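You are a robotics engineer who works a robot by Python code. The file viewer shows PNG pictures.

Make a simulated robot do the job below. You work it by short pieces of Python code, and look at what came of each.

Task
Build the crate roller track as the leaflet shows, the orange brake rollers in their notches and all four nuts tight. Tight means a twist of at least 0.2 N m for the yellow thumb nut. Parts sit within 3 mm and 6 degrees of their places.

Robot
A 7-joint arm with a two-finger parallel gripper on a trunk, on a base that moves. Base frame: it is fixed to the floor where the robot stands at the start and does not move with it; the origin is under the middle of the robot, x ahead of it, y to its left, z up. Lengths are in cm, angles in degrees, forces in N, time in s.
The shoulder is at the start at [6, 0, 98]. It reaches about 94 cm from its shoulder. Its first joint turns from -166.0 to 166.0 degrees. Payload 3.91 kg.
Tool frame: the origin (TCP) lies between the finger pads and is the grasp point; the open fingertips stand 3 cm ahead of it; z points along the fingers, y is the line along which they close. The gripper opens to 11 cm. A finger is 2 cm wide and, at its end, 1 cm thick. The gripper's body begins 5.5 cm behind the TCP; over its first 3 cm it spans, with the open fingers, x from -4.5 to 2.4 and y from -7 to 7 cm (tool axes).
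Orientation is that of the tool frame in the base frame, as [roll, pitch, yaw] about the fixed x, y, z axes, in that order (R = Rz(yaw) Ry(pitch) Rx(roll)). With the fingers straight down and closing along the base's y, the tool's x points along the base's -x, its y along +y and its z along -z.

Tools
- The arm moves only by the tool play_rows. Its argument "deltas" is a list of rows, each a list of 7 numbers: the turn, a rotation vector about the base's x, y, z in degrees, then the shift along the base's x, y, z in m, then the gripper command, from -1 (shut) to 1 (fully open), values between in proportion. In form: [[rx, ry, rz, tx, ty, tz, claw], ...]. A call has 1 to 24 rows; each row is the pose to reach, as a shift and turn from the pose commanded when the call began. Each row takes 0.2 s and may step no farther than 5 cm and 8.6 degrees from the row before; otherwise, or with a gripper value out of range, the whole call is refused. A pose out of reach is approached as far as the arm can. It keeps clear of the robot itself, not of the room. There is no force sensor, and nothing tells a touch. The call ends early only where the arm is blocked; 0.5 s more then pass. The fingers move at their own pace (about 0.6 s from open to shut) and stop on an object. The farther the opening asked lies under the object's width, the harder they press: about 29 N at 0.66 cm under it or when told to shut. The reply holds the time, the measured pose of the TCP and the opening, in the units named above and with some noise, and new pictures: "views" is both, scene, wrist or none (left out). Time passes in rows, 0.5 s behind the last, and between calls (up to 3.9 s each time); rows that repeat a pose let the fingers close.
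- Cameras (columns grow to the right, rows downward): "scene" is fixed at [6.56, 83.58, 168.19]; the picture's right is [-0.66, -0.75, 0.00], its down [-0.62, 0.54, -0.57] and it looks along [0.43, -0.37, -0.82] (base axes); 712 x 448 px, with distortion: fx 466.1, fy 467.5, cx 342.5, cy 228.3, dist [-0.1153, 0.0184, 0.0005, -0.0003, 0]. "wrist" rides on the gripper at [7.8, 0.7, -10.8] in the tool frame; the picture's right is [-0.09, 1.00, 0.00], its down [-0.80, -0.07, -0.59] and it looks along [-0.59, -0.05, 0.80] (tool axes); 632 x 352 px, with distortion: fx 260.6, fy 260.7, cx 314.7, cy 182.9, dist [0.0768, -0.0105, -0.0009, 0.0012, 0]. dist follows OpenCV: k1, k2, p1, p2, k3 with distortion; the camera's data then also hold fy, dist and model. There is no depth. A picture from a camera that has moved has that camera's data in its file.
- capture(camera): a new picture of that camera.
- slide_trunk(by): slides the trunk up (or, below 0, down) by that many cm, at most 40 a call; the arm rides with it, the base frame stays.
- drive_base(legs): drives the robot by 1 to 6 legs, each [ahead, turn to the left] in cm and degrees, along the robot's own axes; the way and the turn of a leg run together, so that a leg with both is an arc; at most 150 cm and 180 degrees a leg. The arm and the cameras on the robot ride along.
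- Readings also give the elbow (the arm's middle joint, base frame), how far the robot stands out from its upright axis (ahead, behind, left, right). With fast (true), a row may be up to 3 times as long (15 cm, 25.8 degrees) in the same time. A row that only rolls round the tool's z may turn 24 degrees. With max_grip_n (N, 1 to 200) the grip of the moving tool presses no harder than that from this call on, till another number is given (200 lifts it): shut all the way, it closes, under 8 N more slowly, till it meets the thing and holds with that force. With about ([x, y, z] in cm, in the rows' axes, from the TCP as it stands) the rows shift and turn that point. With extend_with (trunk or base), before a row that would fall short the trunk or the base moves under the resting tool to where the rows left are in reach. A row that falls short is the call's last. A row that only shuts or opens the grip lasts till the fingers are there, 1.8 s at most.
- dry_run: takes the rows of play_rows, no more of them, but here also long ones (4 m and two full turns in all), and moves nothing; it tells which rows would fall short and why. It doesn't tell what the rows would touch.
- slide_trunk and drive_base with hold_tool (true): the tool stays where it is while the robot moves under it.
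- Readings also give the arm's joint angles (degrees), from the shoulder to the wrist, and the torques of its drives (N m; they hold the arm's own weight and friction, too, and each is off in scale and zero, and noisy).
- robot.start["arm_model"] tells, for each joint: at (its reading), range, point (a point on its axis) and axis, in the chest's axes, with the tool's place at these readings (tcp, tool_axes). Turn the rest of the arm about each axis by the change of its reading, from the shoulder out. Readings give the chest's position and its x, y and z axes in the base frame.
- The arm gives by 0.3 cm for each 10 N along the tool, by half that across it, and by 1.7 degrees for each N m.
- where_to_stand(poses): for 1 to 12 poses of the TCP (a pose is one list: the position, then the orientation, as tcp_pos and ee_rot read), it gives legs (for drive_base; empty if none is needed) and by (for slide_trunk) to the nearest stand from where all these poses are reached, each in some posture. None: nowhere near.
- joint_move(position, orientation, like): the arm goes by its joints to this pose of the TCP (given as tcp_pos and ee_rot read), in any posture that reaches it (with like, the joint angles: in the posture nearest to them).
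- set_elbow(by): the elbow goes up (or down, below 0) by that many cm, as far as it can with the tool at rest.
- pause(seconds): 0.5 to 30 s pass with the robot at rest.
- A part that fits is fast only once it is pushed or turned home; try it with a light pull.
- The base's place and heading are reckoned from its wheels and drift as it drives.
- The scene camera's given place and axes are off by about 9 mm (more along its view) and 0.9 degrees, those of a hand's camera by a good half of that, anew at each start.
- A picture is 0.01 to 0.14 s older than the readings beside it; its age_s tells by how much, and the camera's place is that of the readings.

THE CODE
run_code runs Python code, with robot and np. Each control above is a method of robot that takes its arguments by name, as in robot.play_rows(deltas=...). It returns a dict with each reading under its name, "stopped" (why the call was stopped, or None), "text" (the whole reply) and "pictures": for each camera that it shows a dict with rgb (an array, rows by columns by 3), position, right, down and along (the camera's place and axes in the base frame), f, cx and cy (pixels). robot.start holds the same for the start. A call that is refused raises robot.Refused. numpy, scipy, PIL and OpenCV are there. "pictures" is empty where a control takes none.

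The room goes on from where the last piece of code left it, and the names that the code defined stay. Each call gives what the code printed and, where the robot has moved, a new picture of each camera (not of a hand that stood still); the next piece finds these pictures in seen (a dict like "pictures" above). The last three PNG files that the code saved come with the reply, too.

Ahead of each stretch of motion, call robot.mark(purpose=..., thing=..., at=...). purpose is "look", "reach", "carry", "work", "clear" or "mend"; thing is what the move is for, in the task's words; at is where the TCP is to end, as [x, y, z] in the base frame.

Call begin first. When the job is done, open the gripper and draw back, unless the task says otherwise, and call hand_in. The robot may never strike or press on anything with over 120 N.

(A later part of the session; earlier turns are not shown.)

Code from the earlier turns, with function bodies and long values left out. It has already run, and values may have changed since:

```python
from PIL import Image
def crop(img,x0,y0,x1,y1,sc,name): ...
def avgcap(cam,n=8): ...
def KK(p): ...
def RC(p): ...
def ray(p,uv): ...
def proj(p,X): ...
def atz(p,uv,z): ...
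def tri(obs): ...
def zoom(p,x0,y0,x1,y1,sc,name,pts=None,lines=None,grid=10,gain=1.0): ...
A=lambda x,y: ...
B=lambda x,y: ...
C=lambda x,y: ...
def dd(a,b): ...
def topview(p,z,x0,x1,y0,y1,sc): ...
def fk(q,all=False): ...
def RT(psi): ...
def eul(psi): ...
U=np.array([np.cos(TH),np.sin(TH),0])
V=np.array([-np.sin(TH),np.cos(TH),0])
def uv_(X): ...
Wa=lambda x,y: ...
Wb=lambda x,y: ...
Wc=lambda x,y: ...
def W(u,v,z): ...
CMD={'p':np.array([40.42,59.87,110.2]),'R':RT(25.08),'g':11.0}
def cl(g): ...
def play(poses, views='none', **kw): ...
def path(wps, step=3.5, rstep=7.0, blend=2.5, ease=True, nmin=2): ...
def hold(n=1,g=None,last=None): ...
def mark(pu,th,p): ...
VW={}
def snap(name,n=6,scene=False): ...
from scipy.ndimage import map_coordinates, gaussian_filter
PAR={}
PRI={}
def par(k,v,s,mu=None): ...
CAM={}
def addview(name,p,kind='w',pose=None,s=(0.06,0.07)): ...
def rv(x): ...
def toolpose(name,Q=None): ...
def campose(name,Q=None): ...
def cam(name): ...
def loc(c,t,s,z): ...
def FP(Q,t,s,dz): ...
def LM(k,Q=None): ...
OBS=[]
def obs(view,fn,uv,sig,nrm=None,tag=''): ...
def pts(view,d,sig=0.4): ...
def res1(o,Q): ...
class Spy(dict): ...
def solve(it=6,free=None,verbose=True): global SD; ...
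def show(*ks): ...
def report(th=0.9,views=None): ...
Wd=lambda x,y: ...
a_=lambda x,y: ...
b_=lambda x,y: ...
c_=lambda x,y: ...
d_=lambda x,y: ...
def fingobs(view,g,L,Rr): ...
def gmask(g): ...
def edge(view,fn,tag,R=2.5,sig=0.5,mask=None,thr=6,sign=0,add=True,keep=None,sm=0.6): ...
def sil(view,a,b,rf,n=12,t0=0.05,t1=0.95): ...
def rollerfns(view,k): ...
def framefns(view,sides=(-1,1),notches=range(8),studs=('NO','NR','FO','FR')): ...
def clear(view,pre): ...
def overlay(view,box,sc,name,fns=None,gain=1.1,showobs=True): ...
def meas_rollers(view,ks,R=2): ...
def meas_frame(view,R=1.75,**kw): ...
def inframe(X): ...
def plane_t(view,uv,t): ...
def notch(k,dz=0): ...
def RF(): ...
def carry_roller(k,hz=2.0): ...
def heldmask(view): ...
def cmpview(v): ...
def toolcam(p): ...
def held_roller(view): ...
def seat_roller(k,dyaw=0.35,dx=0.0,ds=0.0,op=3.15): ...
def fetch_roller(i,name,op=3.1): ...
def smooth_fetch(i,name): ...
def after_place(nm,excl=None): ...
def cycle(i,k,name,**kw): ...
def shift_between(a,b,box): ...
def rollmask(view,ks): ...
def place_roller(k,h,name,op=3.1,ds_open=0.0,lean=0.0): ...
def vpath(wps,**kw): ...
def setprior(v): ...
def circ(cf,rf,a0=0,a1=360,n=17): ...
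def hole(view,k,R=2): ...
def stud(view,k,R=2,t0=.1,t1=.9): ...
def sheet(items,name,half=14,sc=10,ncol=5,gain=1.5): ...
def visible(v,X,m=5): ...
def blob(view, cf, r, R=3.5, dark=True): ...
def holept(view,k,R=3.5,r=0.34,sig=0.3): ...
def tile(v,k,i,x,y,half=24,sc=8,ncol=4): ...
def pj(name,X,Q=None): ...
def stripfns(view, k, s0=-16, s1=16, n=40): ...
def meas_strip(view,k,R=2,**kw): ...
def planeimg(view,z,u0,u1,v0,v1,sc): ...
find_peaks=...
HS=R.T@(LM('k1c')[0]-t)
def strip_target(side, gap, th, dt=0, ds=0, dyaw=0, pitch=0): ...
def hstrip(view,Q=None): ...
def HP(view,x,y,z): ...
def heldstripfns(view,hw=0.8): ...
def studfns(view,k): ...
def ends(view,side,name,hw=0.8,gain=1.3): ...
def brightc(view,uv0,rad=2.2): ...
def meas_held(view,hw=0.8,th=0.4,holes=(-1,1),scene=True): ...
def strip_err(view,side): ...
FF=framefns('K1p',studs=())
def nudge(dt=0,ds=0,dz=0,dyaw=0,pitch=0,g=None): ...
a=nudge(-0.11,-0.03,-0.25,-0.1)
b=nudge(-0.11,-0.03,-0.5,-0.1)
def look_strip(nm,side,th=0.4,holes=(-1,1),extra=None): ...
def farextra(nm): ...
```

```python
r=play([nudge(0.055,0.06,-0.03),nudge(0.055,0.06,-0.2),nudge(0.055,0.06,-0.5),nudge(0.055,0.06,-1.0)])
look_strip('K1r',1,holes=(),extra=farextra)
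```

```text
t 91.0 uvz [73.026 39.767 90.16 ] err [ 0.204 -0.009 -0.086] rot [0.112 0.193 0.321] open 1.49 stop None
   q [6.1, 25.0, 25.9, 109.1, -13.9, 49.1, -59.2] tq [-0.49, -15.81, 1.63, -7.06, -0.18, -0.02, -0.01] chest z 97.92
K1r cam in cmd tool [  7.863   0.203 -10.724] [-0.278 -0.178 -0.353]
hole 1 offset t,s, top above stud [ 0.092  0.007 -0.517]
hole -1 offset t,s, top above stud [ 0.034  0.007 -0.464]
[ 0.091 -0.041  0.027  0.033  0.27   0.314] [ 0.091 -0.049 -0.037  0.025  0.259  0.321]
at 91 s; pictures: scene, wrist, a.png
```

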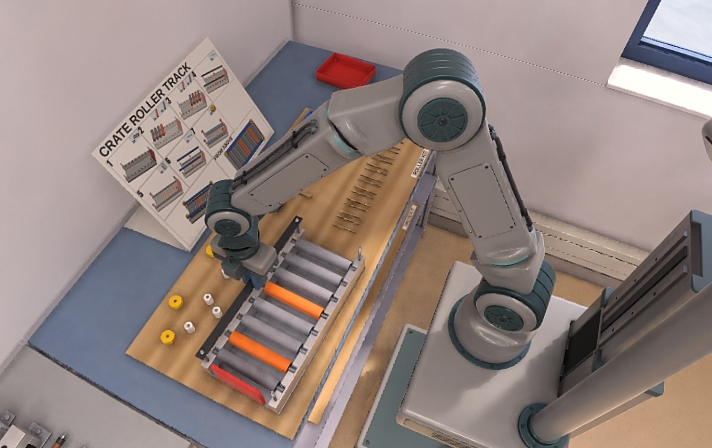

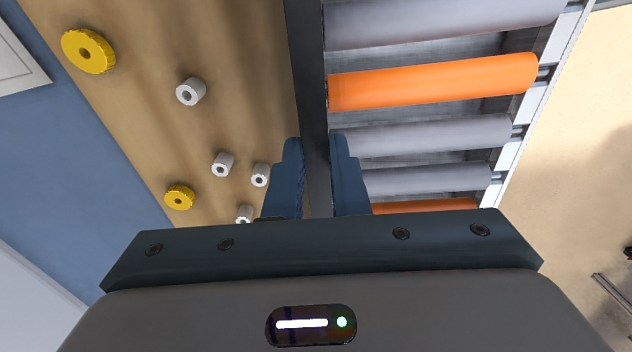

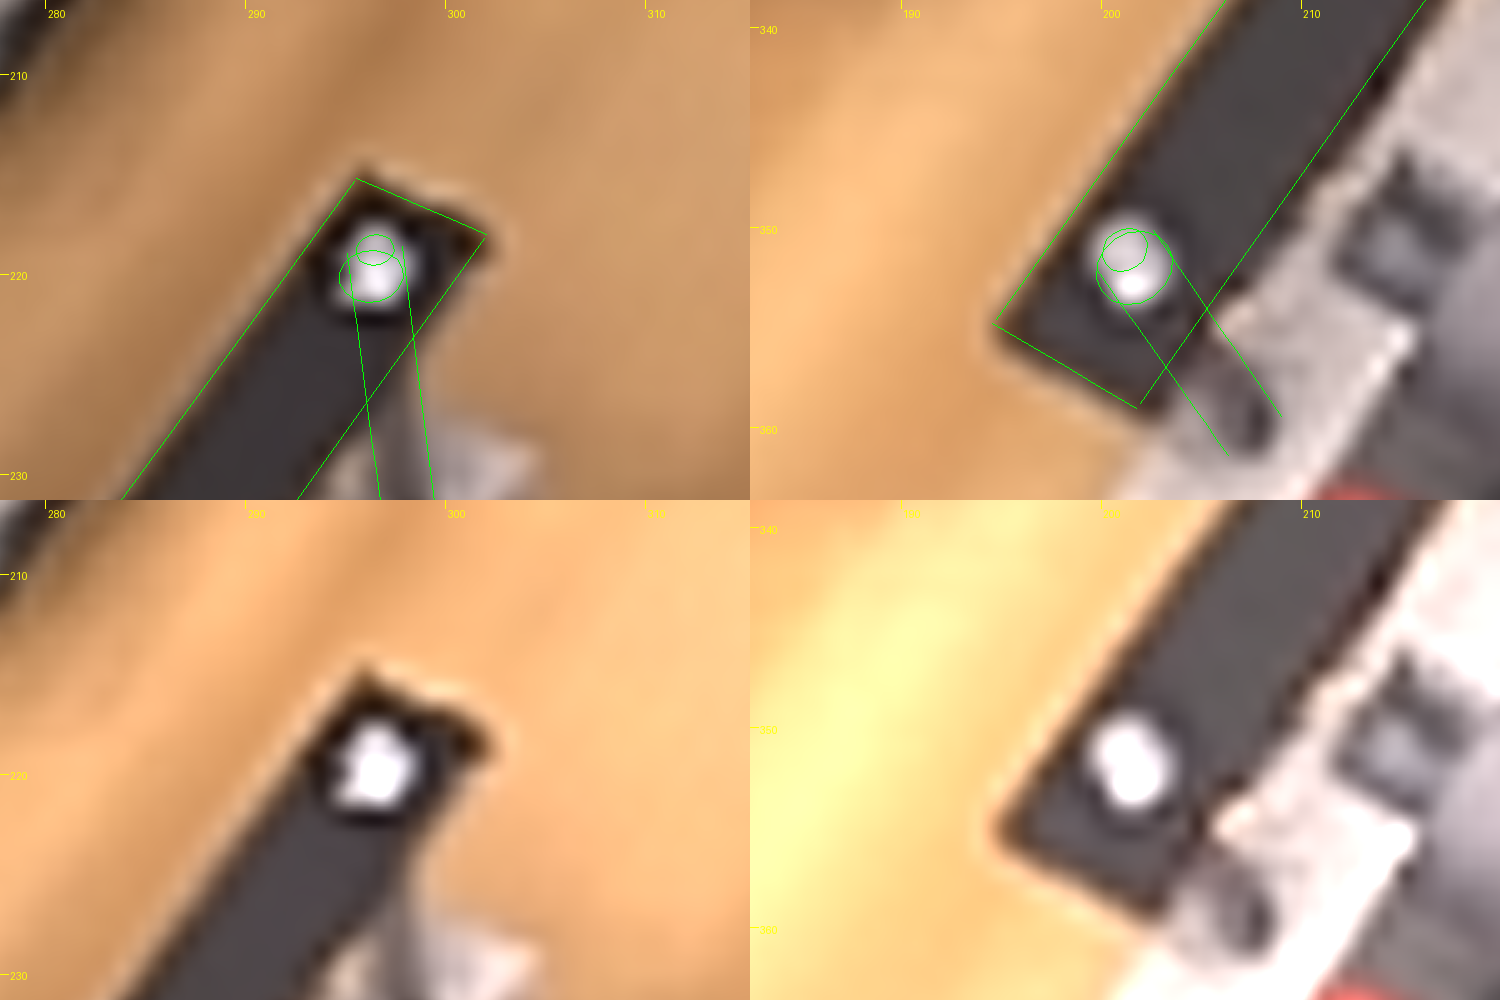

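```python
e=nudge(-0.03,0,-3.22)
ps=vpath([e],v0=0.7,vmax=1.2,dec=0.5)
r=play(ps+[(e[0],e[1],0.6),(e[0],e[1],2.7)])
p=snap('K1s',6,scene=True); addview('K1s',p); setprior('K1s'); addview('K1s_s',VW['K1s_s'],'s')
def seated(side,z,hw=0.8):
    return [lambda Q,s=s:FP(Q,side*Q['fd'][1]+s*hw,np.linspace(-17.3,17.3,30),z) for s in(-1,1)]+[lambda Q,e=e:FP(Q,side*Q['fd'][1]+np.linspace(-hw,hw,4),e*17.35,z) for e in(-1,1)]
overlay('K1s_s',(180,205,320,385),7,'a.png',seated(1,0.4),showobs=False,gain=1.3)
```

```text
t 92.7 uvz [73.015 39.717 87.13 ] err [ 0.223 -0.06   0.104] rot [ 0.206  0.086 -0.279] open 2.72 stop None
   q [4.8, 28.0, 24.4, 110.7, -15.8, 44.5, -57.0] tq [-0.54, -17.02, 1.66, -6.91, -0.17, 0.12, -0.01] chest z 97.91
K1s cam in cmd tool [  7.781   0.303 -10.864] [-0.116 -0.238  0.245]
at 93 s; pictures: scene, wrist, a.png
```

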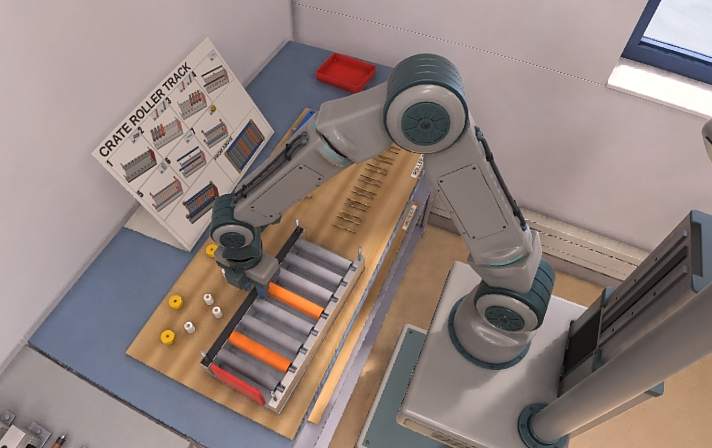

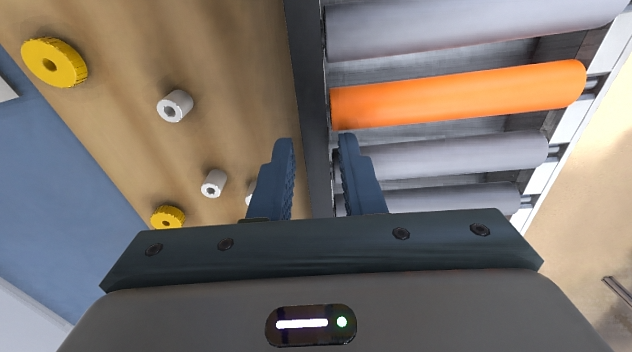

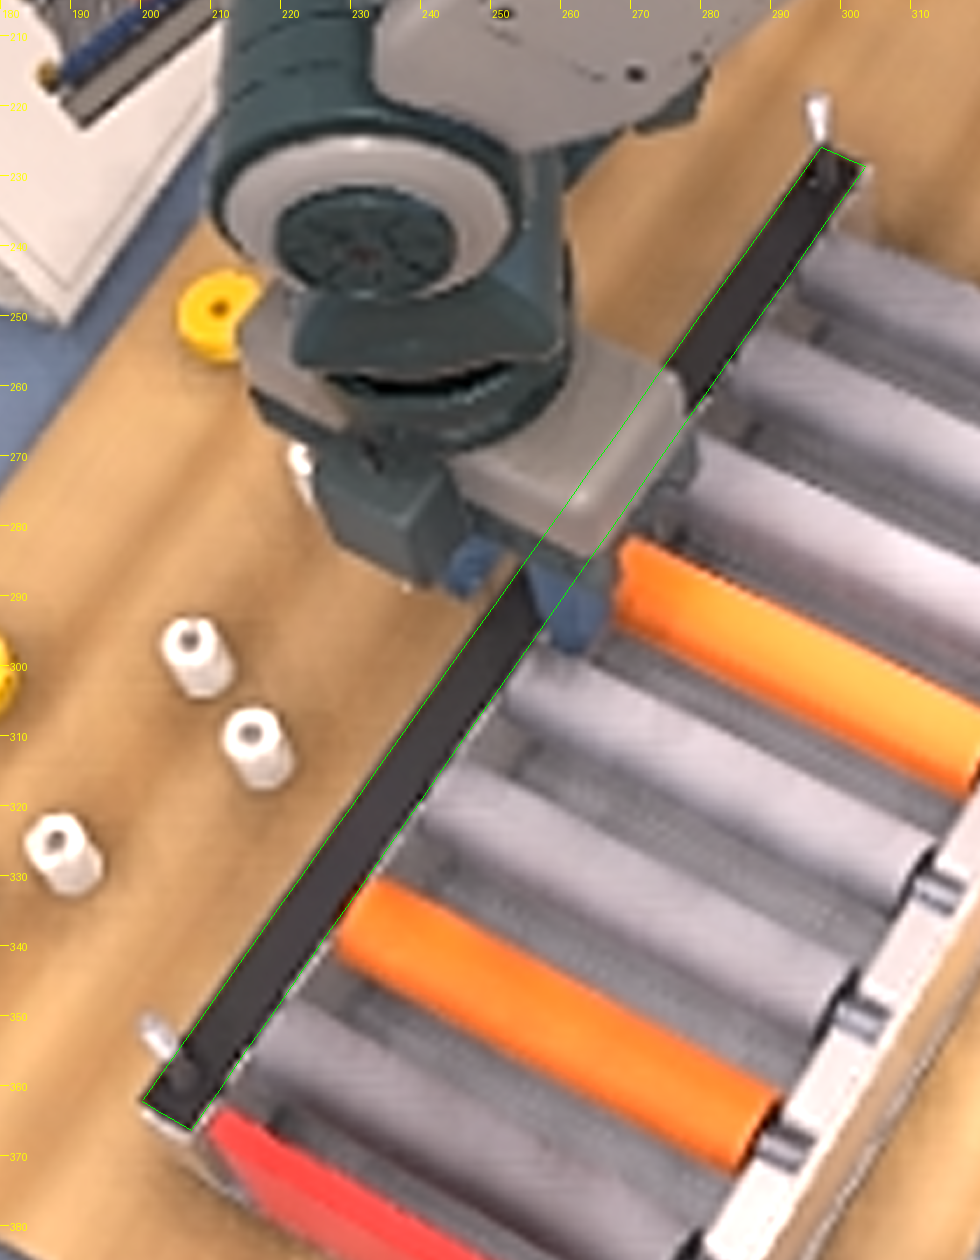

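```python
farextra('K1s')
for k in('k2','b1','b2'): meas_strip('K1g',k,R=2,s0=-7,s1=3,n=16) if k=='k2' else None
solve(3)
def fetch_strip(k,name,z,gc=0.6,op=2.7):
    c=LM(k+'c')[0]; g=np.r_[c[:2],z]+V*0.1-U*0.05; Rs=RT(PAR[k][2]); p0=CMD['p']
    mark('reach',name,g)
    m=W(uv_(g)[0]-2,14,95)
    ps=vpath([(np.r_[p0[:2],95],CMD['R'],CMD['g']),(m,Rs,op),(g+[0,0,9],Rs,op),(g,Rs,op)],blend=[3.5,5,3.5])
    print(len(ps))
    return play(ps+[(g,Rs,op),(g,Rs,gc)])
r=fetch_strip('k2','black strip',82.33)
p=snap('K2g',8,scene=True); addview('K2g',p); setprior('K2g')
def ribs(v):
    im=planeimg(v,78.9,63,67,-6,5,50).mean((0,2)); d=np.gradient(gaussian_filter(im,2))
    pk,_=find_peaks(d,height=d.max()*.35,distance=30); print(v,-6+pk/50)
for v in('K1h','K1g','K2g'): ribs(v)
t,R=toolpose('K2g'); HS=R.T@(LM('k2c')[0]-t); print('strip centre in tool',HS)
t,R=toolpose('K1g'); print('first one',R.T@(LM('k1c')[0]-t),PAR['hs'])
```

```text
17
t 96.9 uvz [81.564  0.556 82.36 ] err [ 0.369 -0.098  0.03 ] rot [0.    0.1   0.067] open 1.48 stop None
   q [38.5, 47.6, 18.1, 82.1, -16.7, 53.0, -105.1] tq [-0.16, -22.81, 2.18, -7.41, -0.07, 0.01, -0.05] chest z 97.91
K2g cam in cmd tool [  7.725   0.394 -10.78 ] [0.032 0.041 0.082]
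K1h [-4.12 -1.5   0.12  2.74  4.34]
K1g [-5.66 -4.06 -1.4   0.22  2.88  4.5 ]
K2g [-1.44  0.2   2.84  4.48]
strip centre in tool [0.027 0.029 2.461]
first one [-0.033  0.129  2.265] [-0.07  -0.007  2.282  0.077  0.021]
at 97 s; pictures: scene, wrist
```

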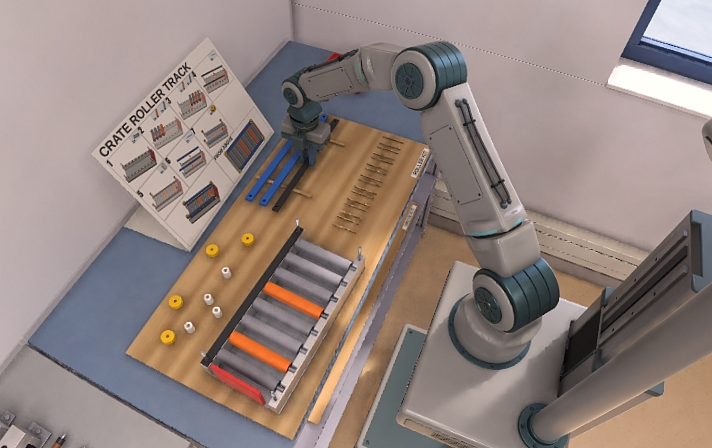

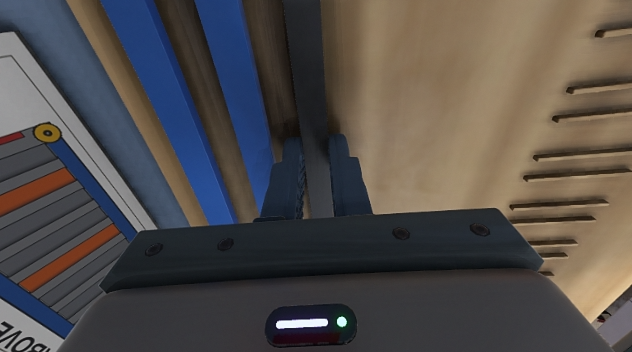

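```python
def freeze_held():
    # keep what the held strip taught about the views, then free its parameters for the next one
    OBS[:]=[o for o in OBS if not o['tag'].startswith('hs')]
freeze_held()
HS=np.array([0.0,0,2.44]); par('hs',[HS[0],0,HS[2],0.05,0],[.06,.02,.06,.1,.3])
def carry_strip(side,name,th,gap=0.6,gc=0.6,**kw):
    n,R=strip_target(side,gap,th,**kw); mark('carry',name,n-[0,0,gap+4.2]); p0=CMD['p']
    ps=vpath([(np.r_[p0[:2],n[2]+2.5],CMD['R'],gc),(n+[0,0,2.5],R,gc),(n,R,gc)],blend=[3,2],vmax=4.2,dec=0.4,acc=0.6,v0=0.7); print(len(ps))
    return play(ps)
r=carry_strip(-1,'black strip onto the near studs',0.4,dt=-0.03,dyaw=-0.1)
p=snap('K2p',8,scene=True); addview('K2p',p); setprior('K2p'); addview('K2p_s',VW['K2p_s'],'s')
ends('K2p','N','a.png')
overlay('K2p',(0,0,540,230),2.8,'b.png',heldstripfns('K2p')+seated(1,0.4)+[f for k,f in framefns('K2p',studs=(),sides=(-1,)).items()]+[circ(lambda Q,k=k:LM(k,Q),lambda Q:0.3) for k in('nut1','nut3','sp1','sp2','sp3','sp4')],showobs=False)
```

```text
20
t 101.2 uvz [58.207 40.575 91.87 ] err [ 0.167 -0.118 -0.048] rot [0.312 0.181 0.289] open 1.48 stop None
   q [12.4, 5.4, 36.9, 133.1, -4.4, 42.7, -58.3] tq [-0.52, -7.76, 0.41, -6.71, -0.17, -0.07, -0.03] chest z 97.92
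K2p cam in cmd tool [  7.837   0.346 -10.702] [-0.136 -0.145 -0.254]
at 101 s; pictures: scene, wrist, a.png, b.png
```

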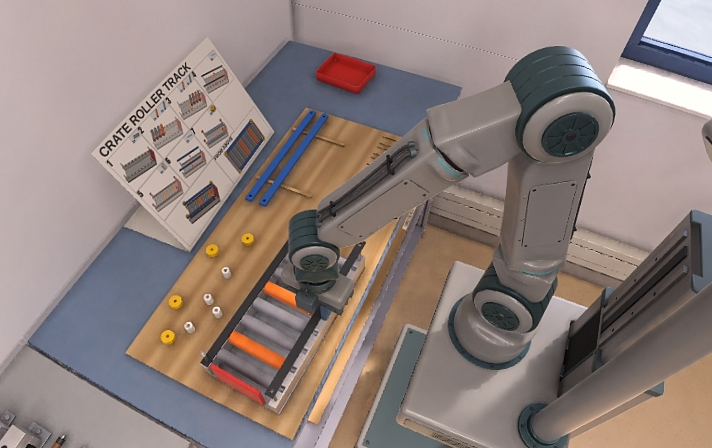

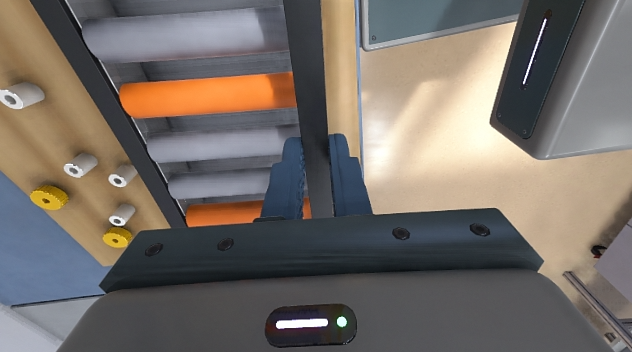

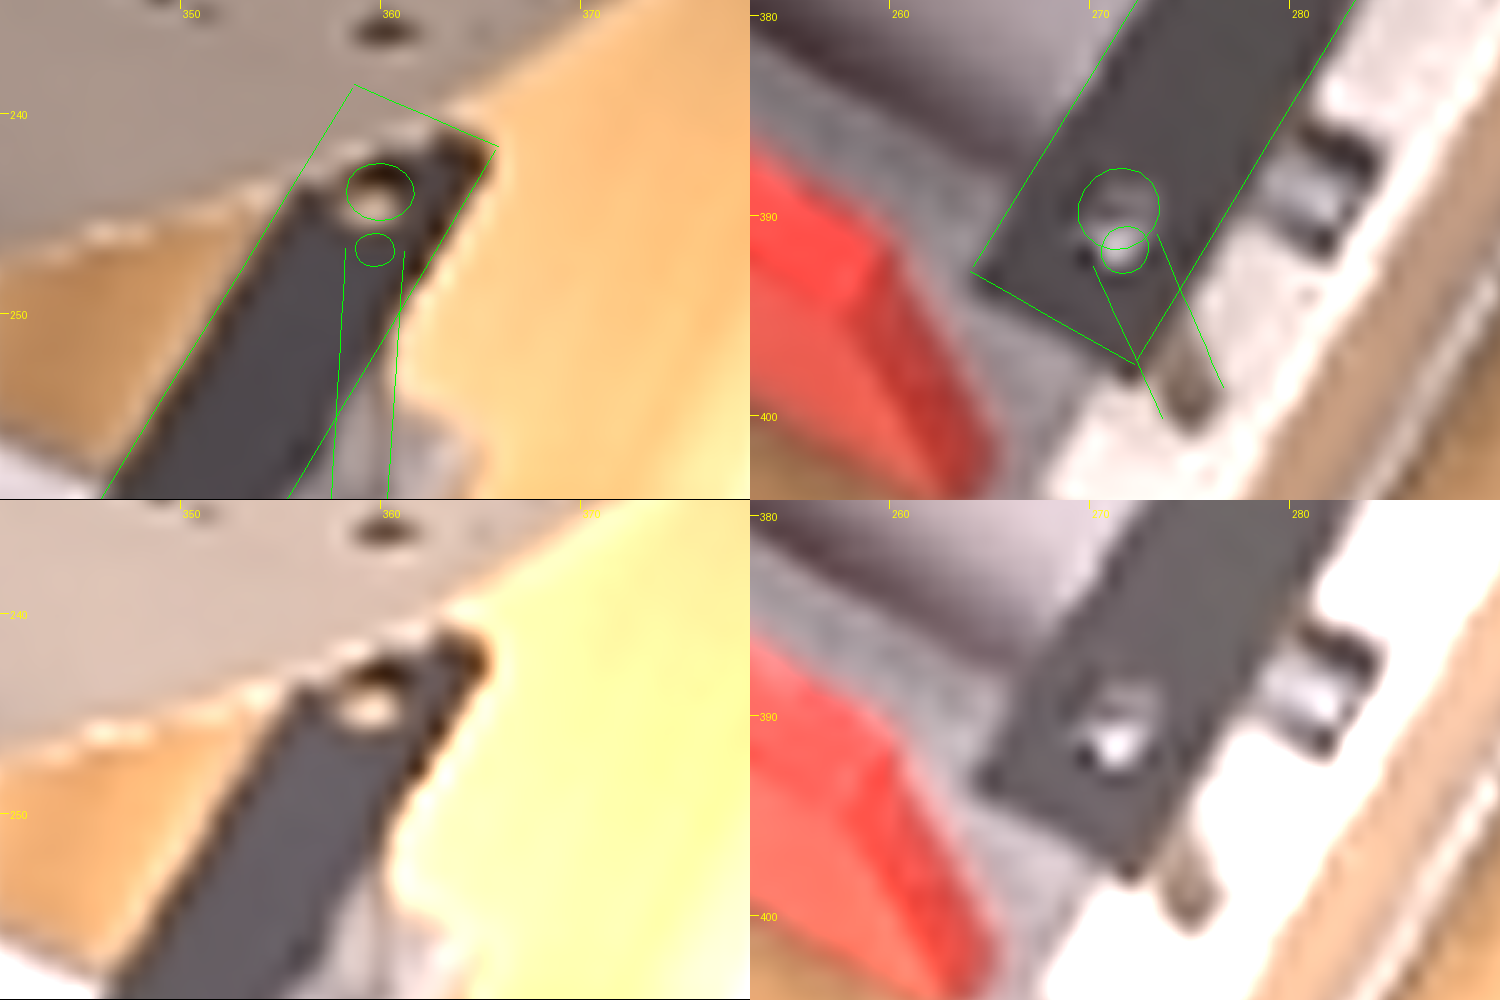

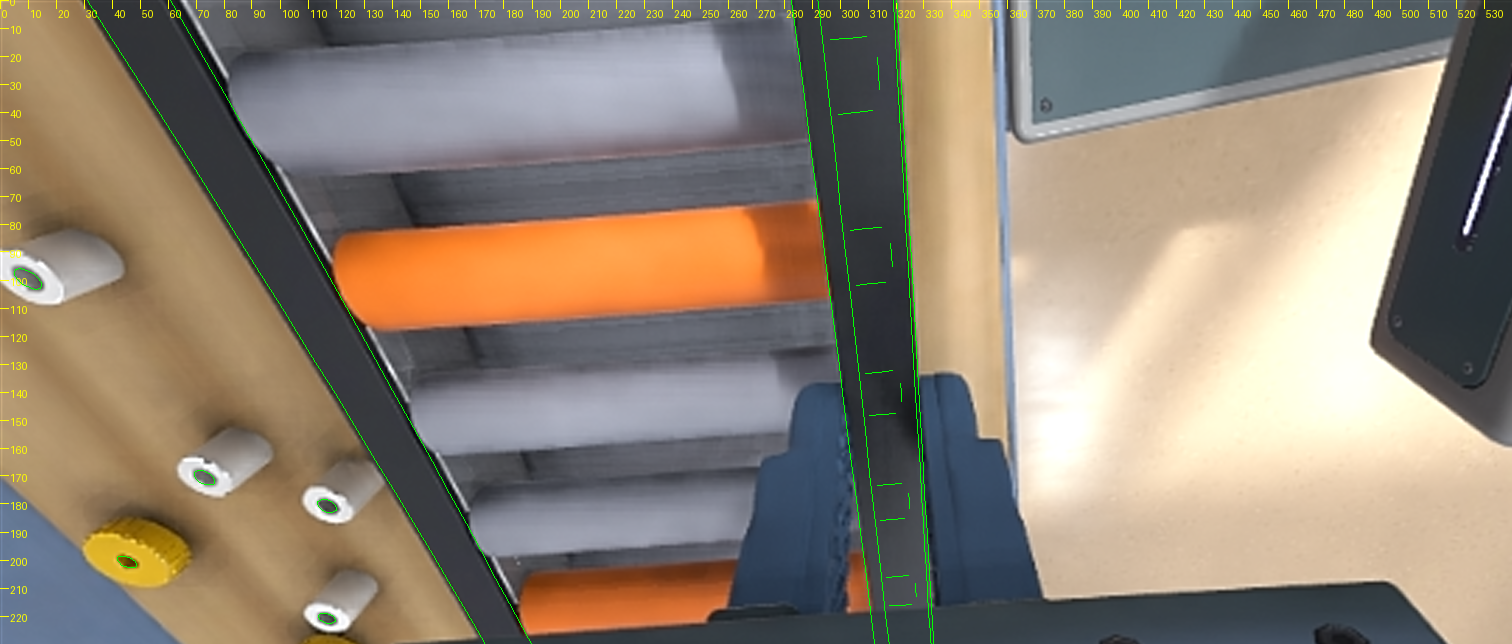

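```python
par('sb',[0.0,17.35],[0.05,0.06])
def meas_held_scene(view,th,xr,endsel=(-1,1)):
    # tool +y is toward the robot's side or away; pick top or bottom edge by where the camera is
    vs=view+'_s'; o,_=campose(vs); c,R=hstrip(view); ol=R.T@(o-c)
    for s in(-1,1):
        z=th if s*ol[1]>0 else 0
        for a,b in xr: edge(vs,HP(view,np.linspace(a,b,int(abs(b-a)*2)+2),lambda Q,s=s:s*(Q['hw'][0]+Q['sb'][0]),z),'hs_l%d'%s,R=1.3,sig=0.25)
    for e in endsel:
        z=th if e*ol[0]>17 else 0
        edge(vs,HP(view,lambda Q,e=e:e*(Q['sb'][1]+Q['sb'][0]),np.linspace(-.45,.45,4),z),'hs_end%d'%e,R=1.3,sig=0.25)
def nearextra(nm):
    for k in('nut3',): holept(nm,k,R=1.5,r=.27)
    for k in('sp1','sp2','sp3','sp4'):
        if visible(nm,LM(k),8): holept(nm,k,R=1.5,r=.33)
nearextra('K2p'); meas_held('K2p',holes=(1,)); meas_held_scene('K2p',0.4,[(-17,-6),(11,15)],(-1,))
solve(5); strip_err('K2p',-1); show('hs','hw','sb'); print(PAR['v_K2p'],PRI['v_K2p'][0]); report(0.4,['K2p','K2p_s'])
ends('K2p','N','a.png')
```

```text
hole 1 [-0.663  0.24 ]
hole 1 offset t,s, top above stud [ 0.076 -0.027  0.873]
hole -1 offset t,s, top above stud [-0.024 -0.028  0.985]
hs [-0.039 -0.004  2.45  -0.001 -0.005] +- [0.045 0.011 0.055 0.069 0.216]
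hw [0.8] +- [0.006]
sb [-0.012 17.363] +- [0.013 0.045]
[ 0.077 -0.051 -0.033  0.122  0.215  0.27 ] [ 0.062 -0.079 -0.03   0.118  0.226  0.262]
at 101 s; pictures: a.png
```

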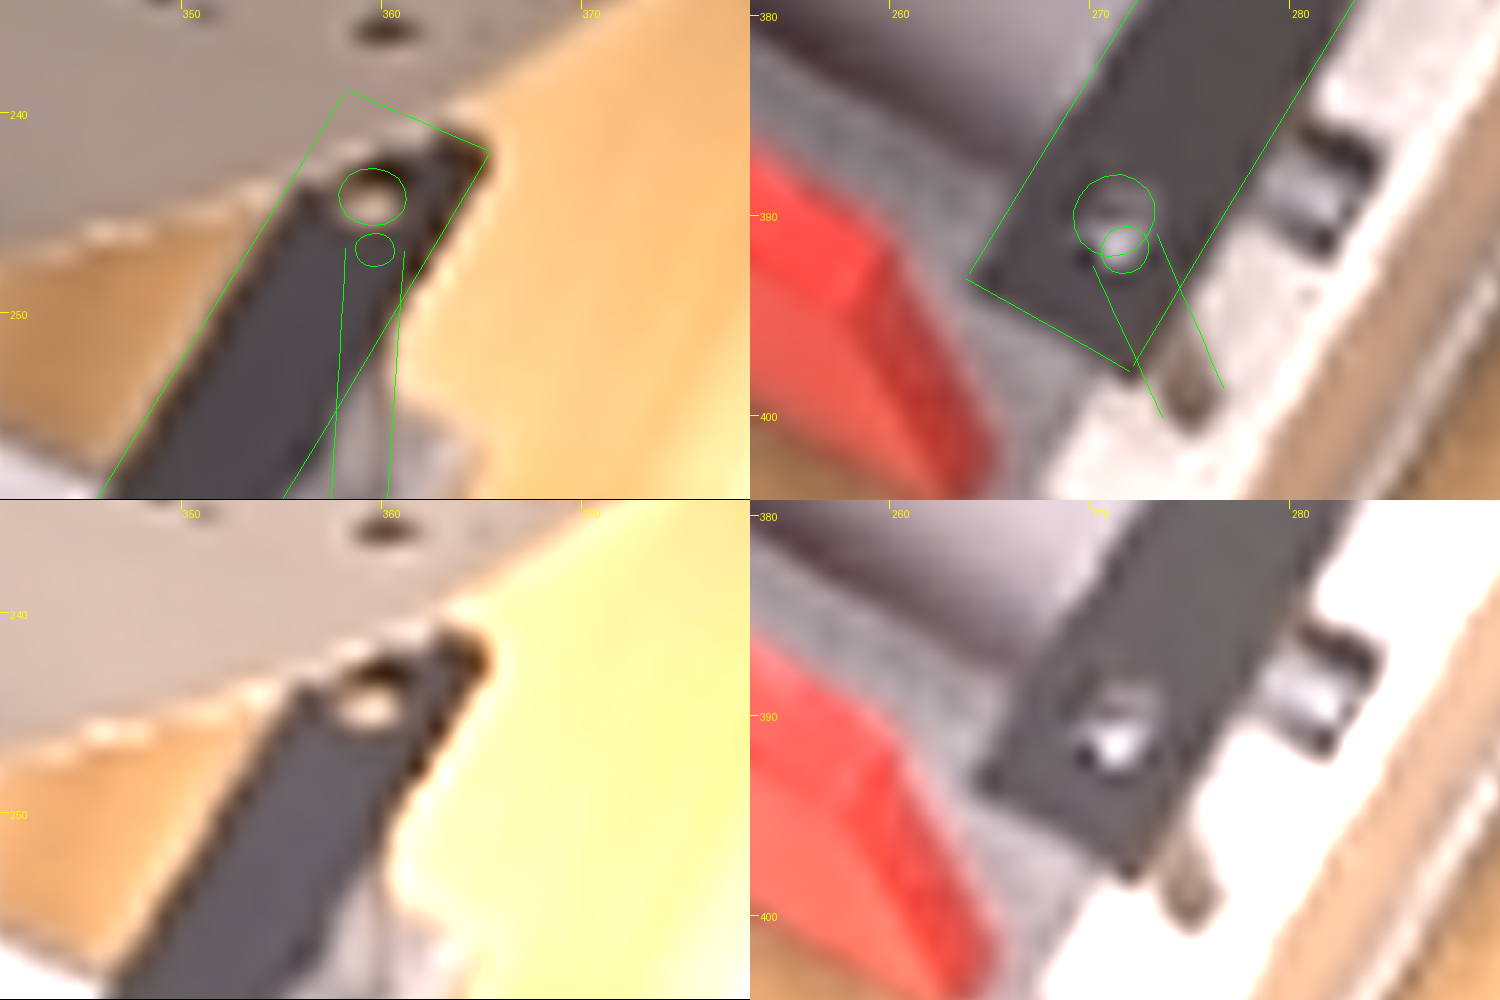

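```python
r=play([nudge(-0.025,0.03,dz,-0.15) for dz in(-0.2,-0.4,-0.6,-0.9,-1.45)])
def quick(nm,side,hw=0.8):
    p=snap(nm,6,scene=True); addview(nm,p); setprior(nm); addview(nm+'_s',VW[nm+'_s'],'s'); strip_err(nm,side); ends(nm,'F' if side>0 else 'N','a.png',hw=hw)
quick('K2r',-1)
```

```text
t 102.6 uvz [58.195 40.669 90.43 ] err [ 0.177 -0.056 -0.038] rot [ 0.2   -0.013  0.038] open 1.48 stop None
   q [11.5, 7.5, 36.5, 134.1, -6.6, 40.1, -55.6] tq [0.15, -8.36, 0.52, -6.26, -0.13, -0.06, -0.07] chest z 97.92
K2r cam in cmd tool [  7.816   0.409 -10.712] [-0.165 -0.218  0.11 ]
hole 1 offset t,s, top above stud [-0.093  0.001 -0.565]
hole -1 offset t,s, top above stud [ 0.054  0.001 -0.46 ]
at 103 s; pictures: scene, wrist, a.png
```

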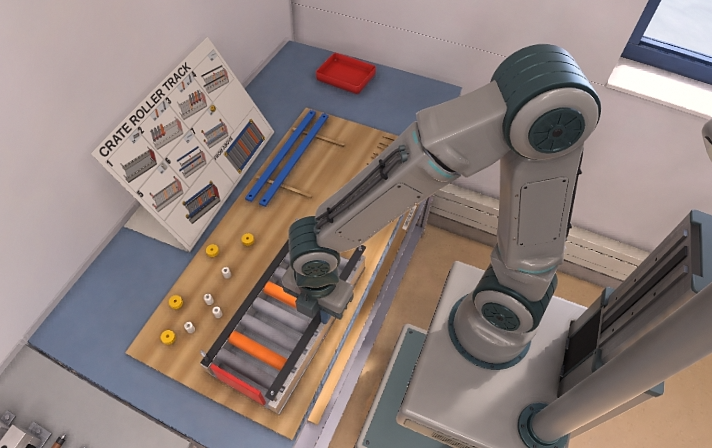

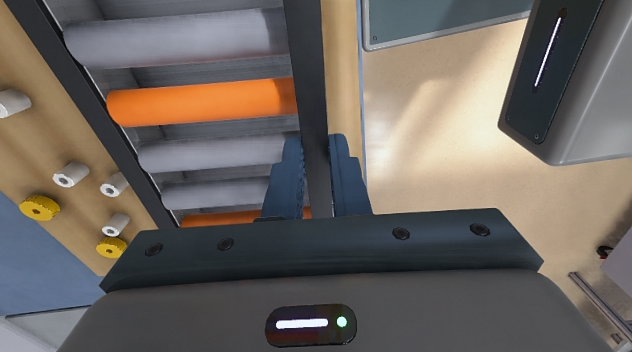

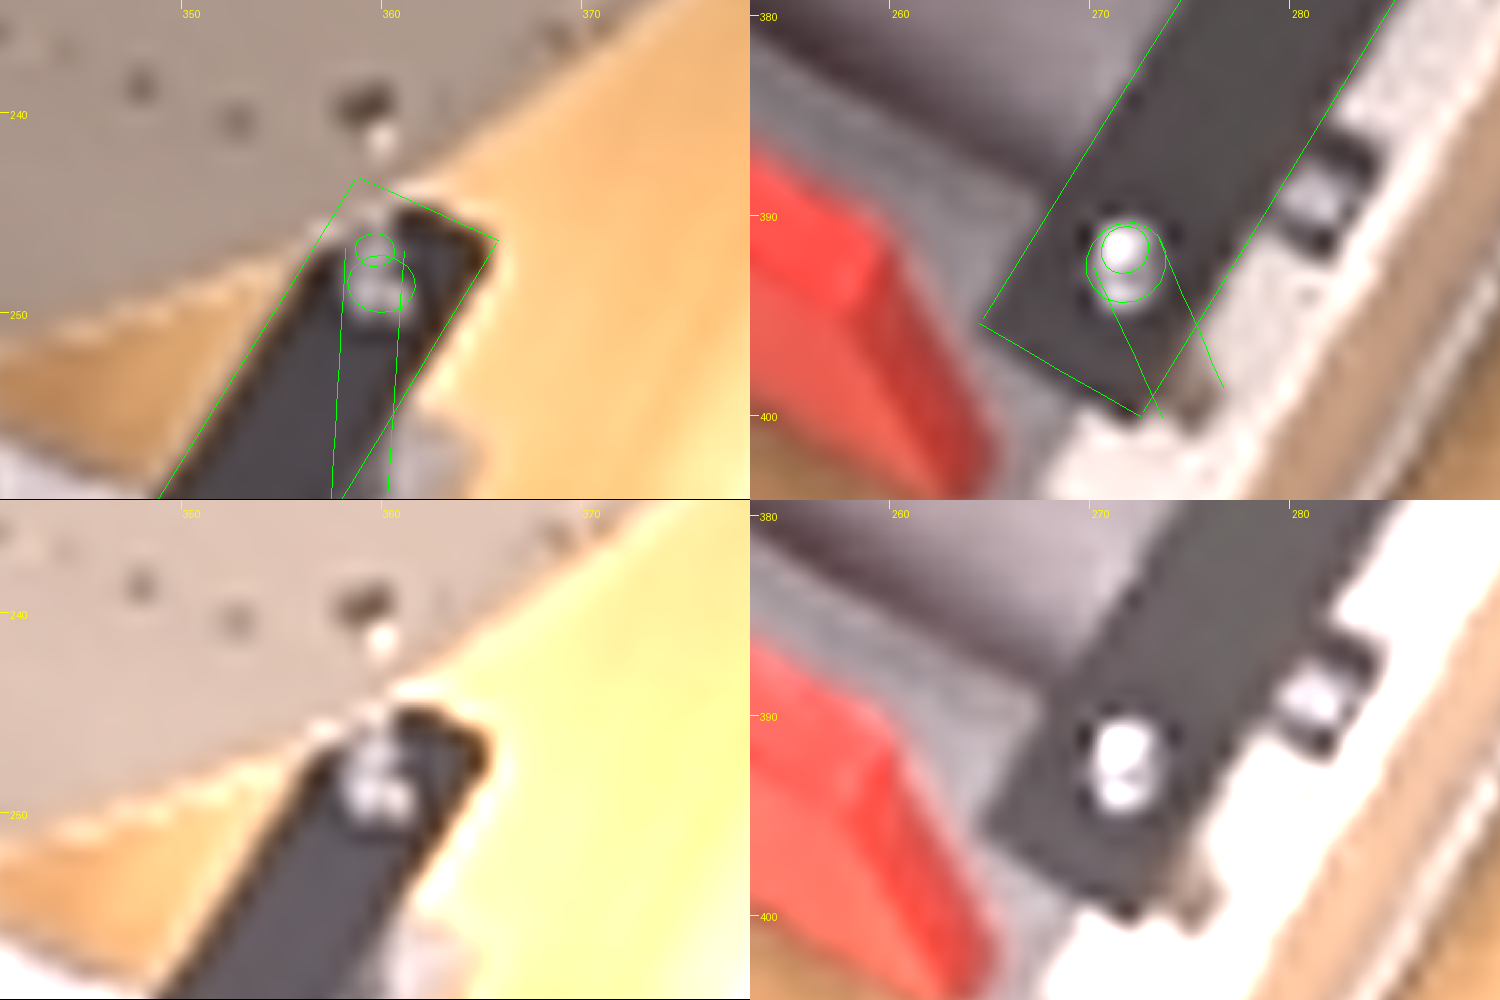

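```python
e=nudge(0.02,0,87.05-CMD['p'][2],0.25)
ps=vpath([e],v0=0.7,vmax=1.2,dec=0.5)
r=play(ps+[(e[0],e[1],0.6),(e[0],e[1],2.7)])
p=snap('K2s',6,scene=True); addview('K2s',p); setprior('K2s'); addview('K2s_s',VW['K2s_s'],'s')
overlay('K2s_s',(240,230,380,420),6,'a.png',seated(-1,0.4),showobs=False,gain=1.3)
freeze_held(); solve(3)
for k in('sp1','sp2','sp3','sp4','nut1','nut2','nut3','nut4'): print(k,uv_(LM(k)[0]),SD[k])
show('zs','zt')
ZB=78.68
def cylfns(view,k,r,zb): 
    b=lambda Q:np.c_[LM(k,Q)[:,:2],[zb]]
    return [circ(lambda Q:LM(k,Q),lambda Q:r,n=33),circ(b,lambda Q:r,n=33),circ(lambda Q:LM(k,Q),lambda Q:0.34)]
M=Image.new('RGB',(1500,1000))
for i,(v,k,rr) in enumerate([('K1s','sp1',.75),('K1p','sp2',.75),('K2p','sp4',.75),('K1s','nut2',1.5),('K1p','nut3',1.5),('A1','nut3',1.5)]):
    c=pj(v,LM(k))[0]; hh=22 if k[0]=='s' else 38
    M.paste(overlay(v,(c[0]-hh,c[1]-hh,c[0]+hh,c[1]+hh),250/hh,None,cylfns(v,k,rr,ZB),showobs=False),(500*(i%3),500*(i//3)))
M.save('b.png')
```

```text
t 104.6 uvz [58.04  40.739 87.04 ] err [ 0.003  0.015 -0.01 ] rot [-0.212 -0.187 -0.211] open 2.68 stop None
   q [8.3, 12.5, 34.5, 136.1, -12.9, 34.1, -49.4] tq [0.35, -10.09, 1.36, -5.34, -0.01, -0.06, -0.09] chest z 97.91
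K2s cam in cmd tool [  7.569   0.573 -10.86 ] [0.201 0.139 0.17 ]
sp1 [82.595 37.081 80.86 ] [0.031 0.029]
sp2 [82.617 44.069 80.86 ] [0.03  0.037]
sp3 [79.348 45.806 80.86 ] [0.028 0.036]
sp4 [82.63  51.086 80.86 ] [0.037 0.048]
nut1 [82.863 27.691 80.287] [0.06  0.051]
nut2 [88.558 33.599 80.287] [0.047 0.032]
nut3 [88.59  47.556 80.287] [0.04 0.05]
nut4 [85.423 54.691 80.287] [0.064 0.061]
zs [79.873 80.21  80.287 80.86 ] +- [0.087 0.092 0.095 0.091]
zt [83.692] +- [0.084]
at 105 s; pictures: scene, wrist, a.png, b.png
```

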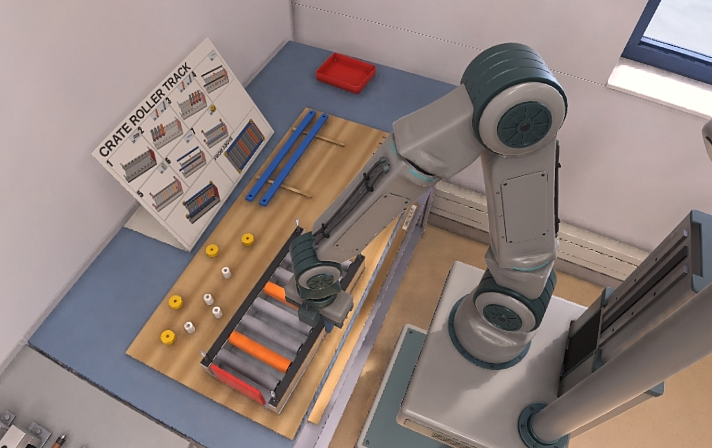

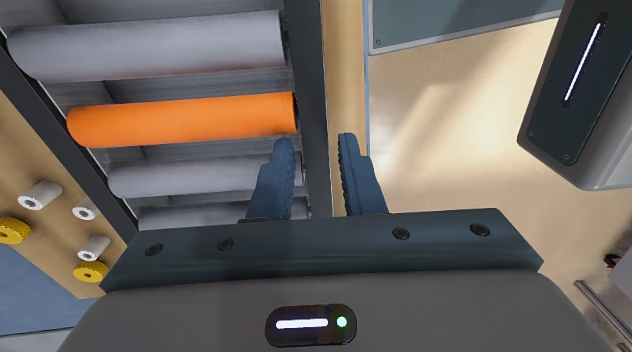

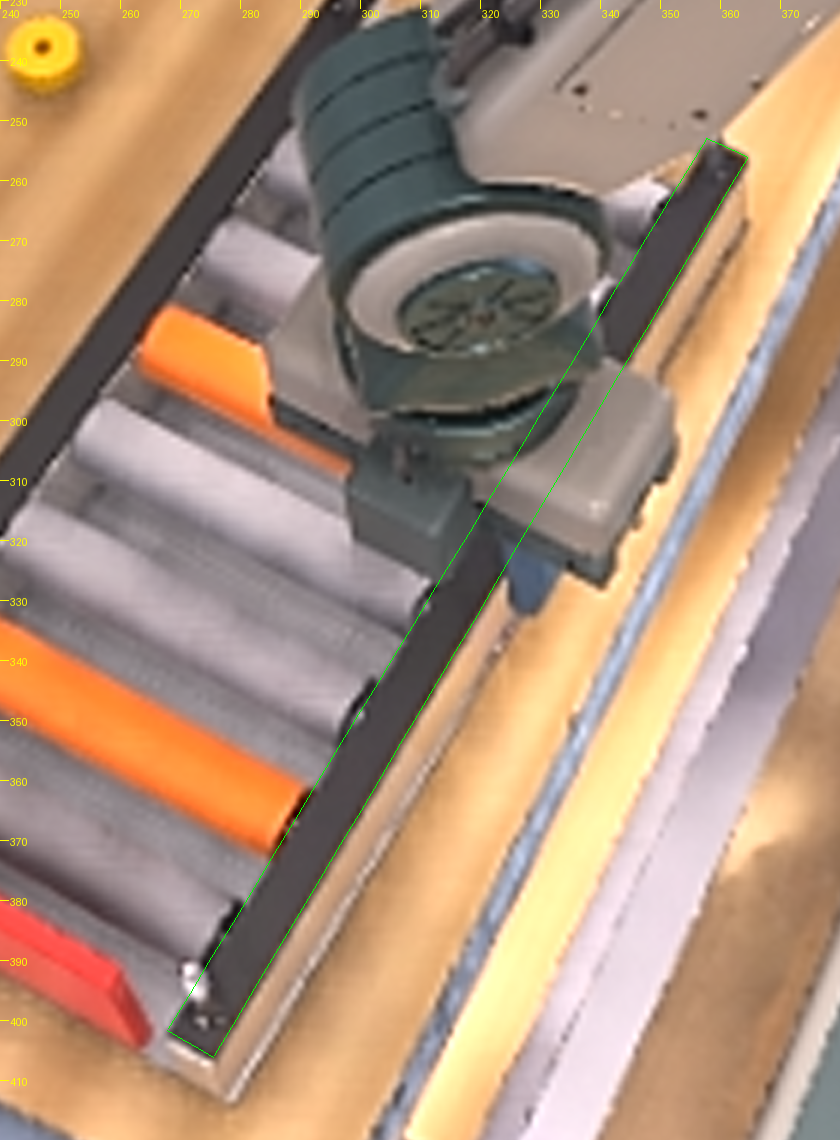

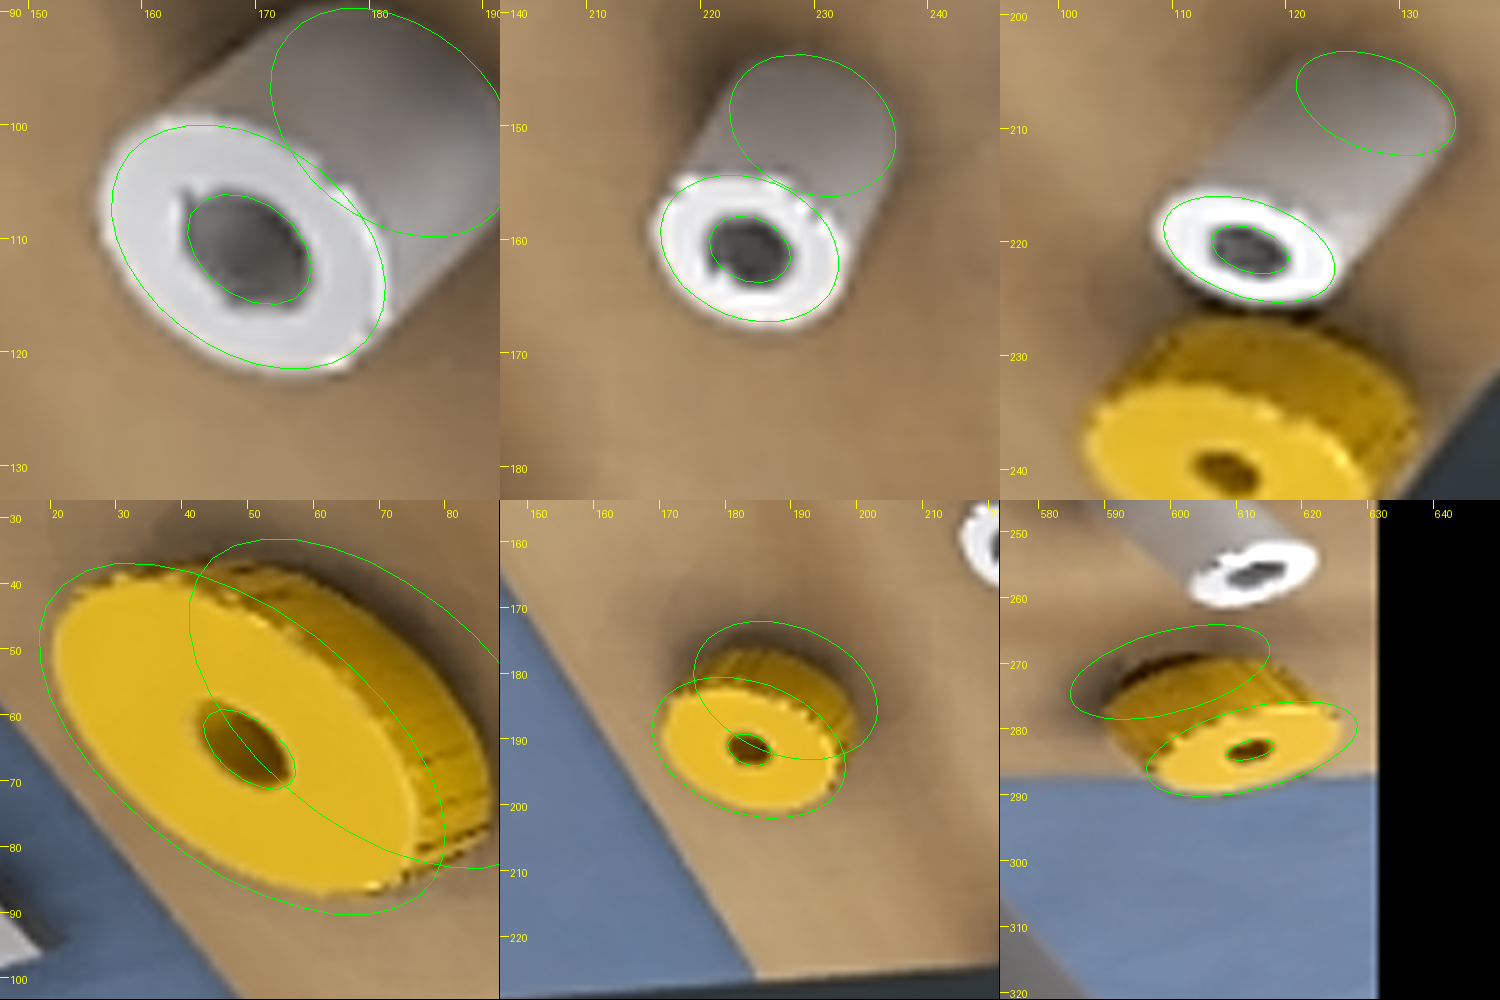

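```python
PSI=21.0
def fetch_spacer(k,op=2.7,top=93,mid=None):
    c=LM(k)[0]; g=c+[0,0,1.65]-0.06*U; Rg=RT(PSI); p0=CMD['p']
    mark('reach','white spacer',g)
    wps=[(np.r_[p0[:2],top],CMD['R'],CMD['g'])]+(mid or [])+[(np.r_[g[:2],top-2],Rg,op),(g,Rg,op)]
    ps=vpath(wps,blend=3.0,rmax=8.3); print(len(ps))
    r=play(ps+[(g,Rg,op),(g,Rg,0.6)])
    nm=k+'g'; p=snap(nm,8); addview(nm,p); setprior(nm); return nm
def held_round(view,r_out,r_in,z,zs=0.06,name='b.png',arcs=((-50,50),(130,230))):
    par('hc',[0,0,z],[.3,.15,zs]); zero=np.zeros((352,632),np.uint8)
    def cf(Q): t,R=toolpose(view,Q); return (t+R@Q['hc'])[None]
    def ring(r,a0,a1,n):
        th=np.radians(np.linspace(a0,a1,n)); D=np.c_[np.cos(th),np.sin(th),0*th]
        def f(Q): t,R=toolpose(view,Q); return t+(Q['hc']+(r+Q['hb'][0 if r==r_out else 1])*D)@R.T
        return f
    par('hb',[0,0],[.015,.03])
    uv,d=blob(view,cf,r_in,R=5); obs(view,cf,uv,0.4,tag='hc'); solve(3,free=['hc']); clear(view,'hc')
    F=[ring(r_in,0,360,25)]+[ring(r_out,a,b,9) for a,b in arcs]
    for f in F: edge(view,f,'hc',R=2,sig=0.3,mask=zero)
    solve(4,free=['hc','hb']); print('held',PAR['hc'],PAR['hb'])
    c=pj(view,cf(PAR))[0]; overlay(view,(c[0]-50,c[1]-50,c[0]+50,c[1]+35),10,name,F,showobs=False); clear(view,'hc'); return PAR['hc'].copy()
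nm=fetch_spacer('sp1',top=92.5)
t,R=toolpose(nm); h0=R.T@(LM('sp1')[0]-t); print(h0)
hc=held_round(nm,0.8,0.35,h0[2])
```

```text
18
t 109.2 uvz [82.683 37.059 82.44 ] err [ 0.148 -0.022 -0.07 ] rot [-0.006 -0.1   -0.   ] open 1.49 stop None
   q [-1.3, 41.3, 11.8, 92.6, -10.5, 47.3, 21.4] tq [0.0, -21.63, 1.47, -6.92, -0.08, 0.06, -0.07] chest z 97.9
sp1g cam in cmd tool [  7.36    0.823 -10.85 ] [-0.072  0.088 -0.014]
[-0.042 -0.004  1.645]
held [-0.015  0.005  1.636] [0.006 0.016]
at 109 s; pictures: scene, wrist, b.png
```

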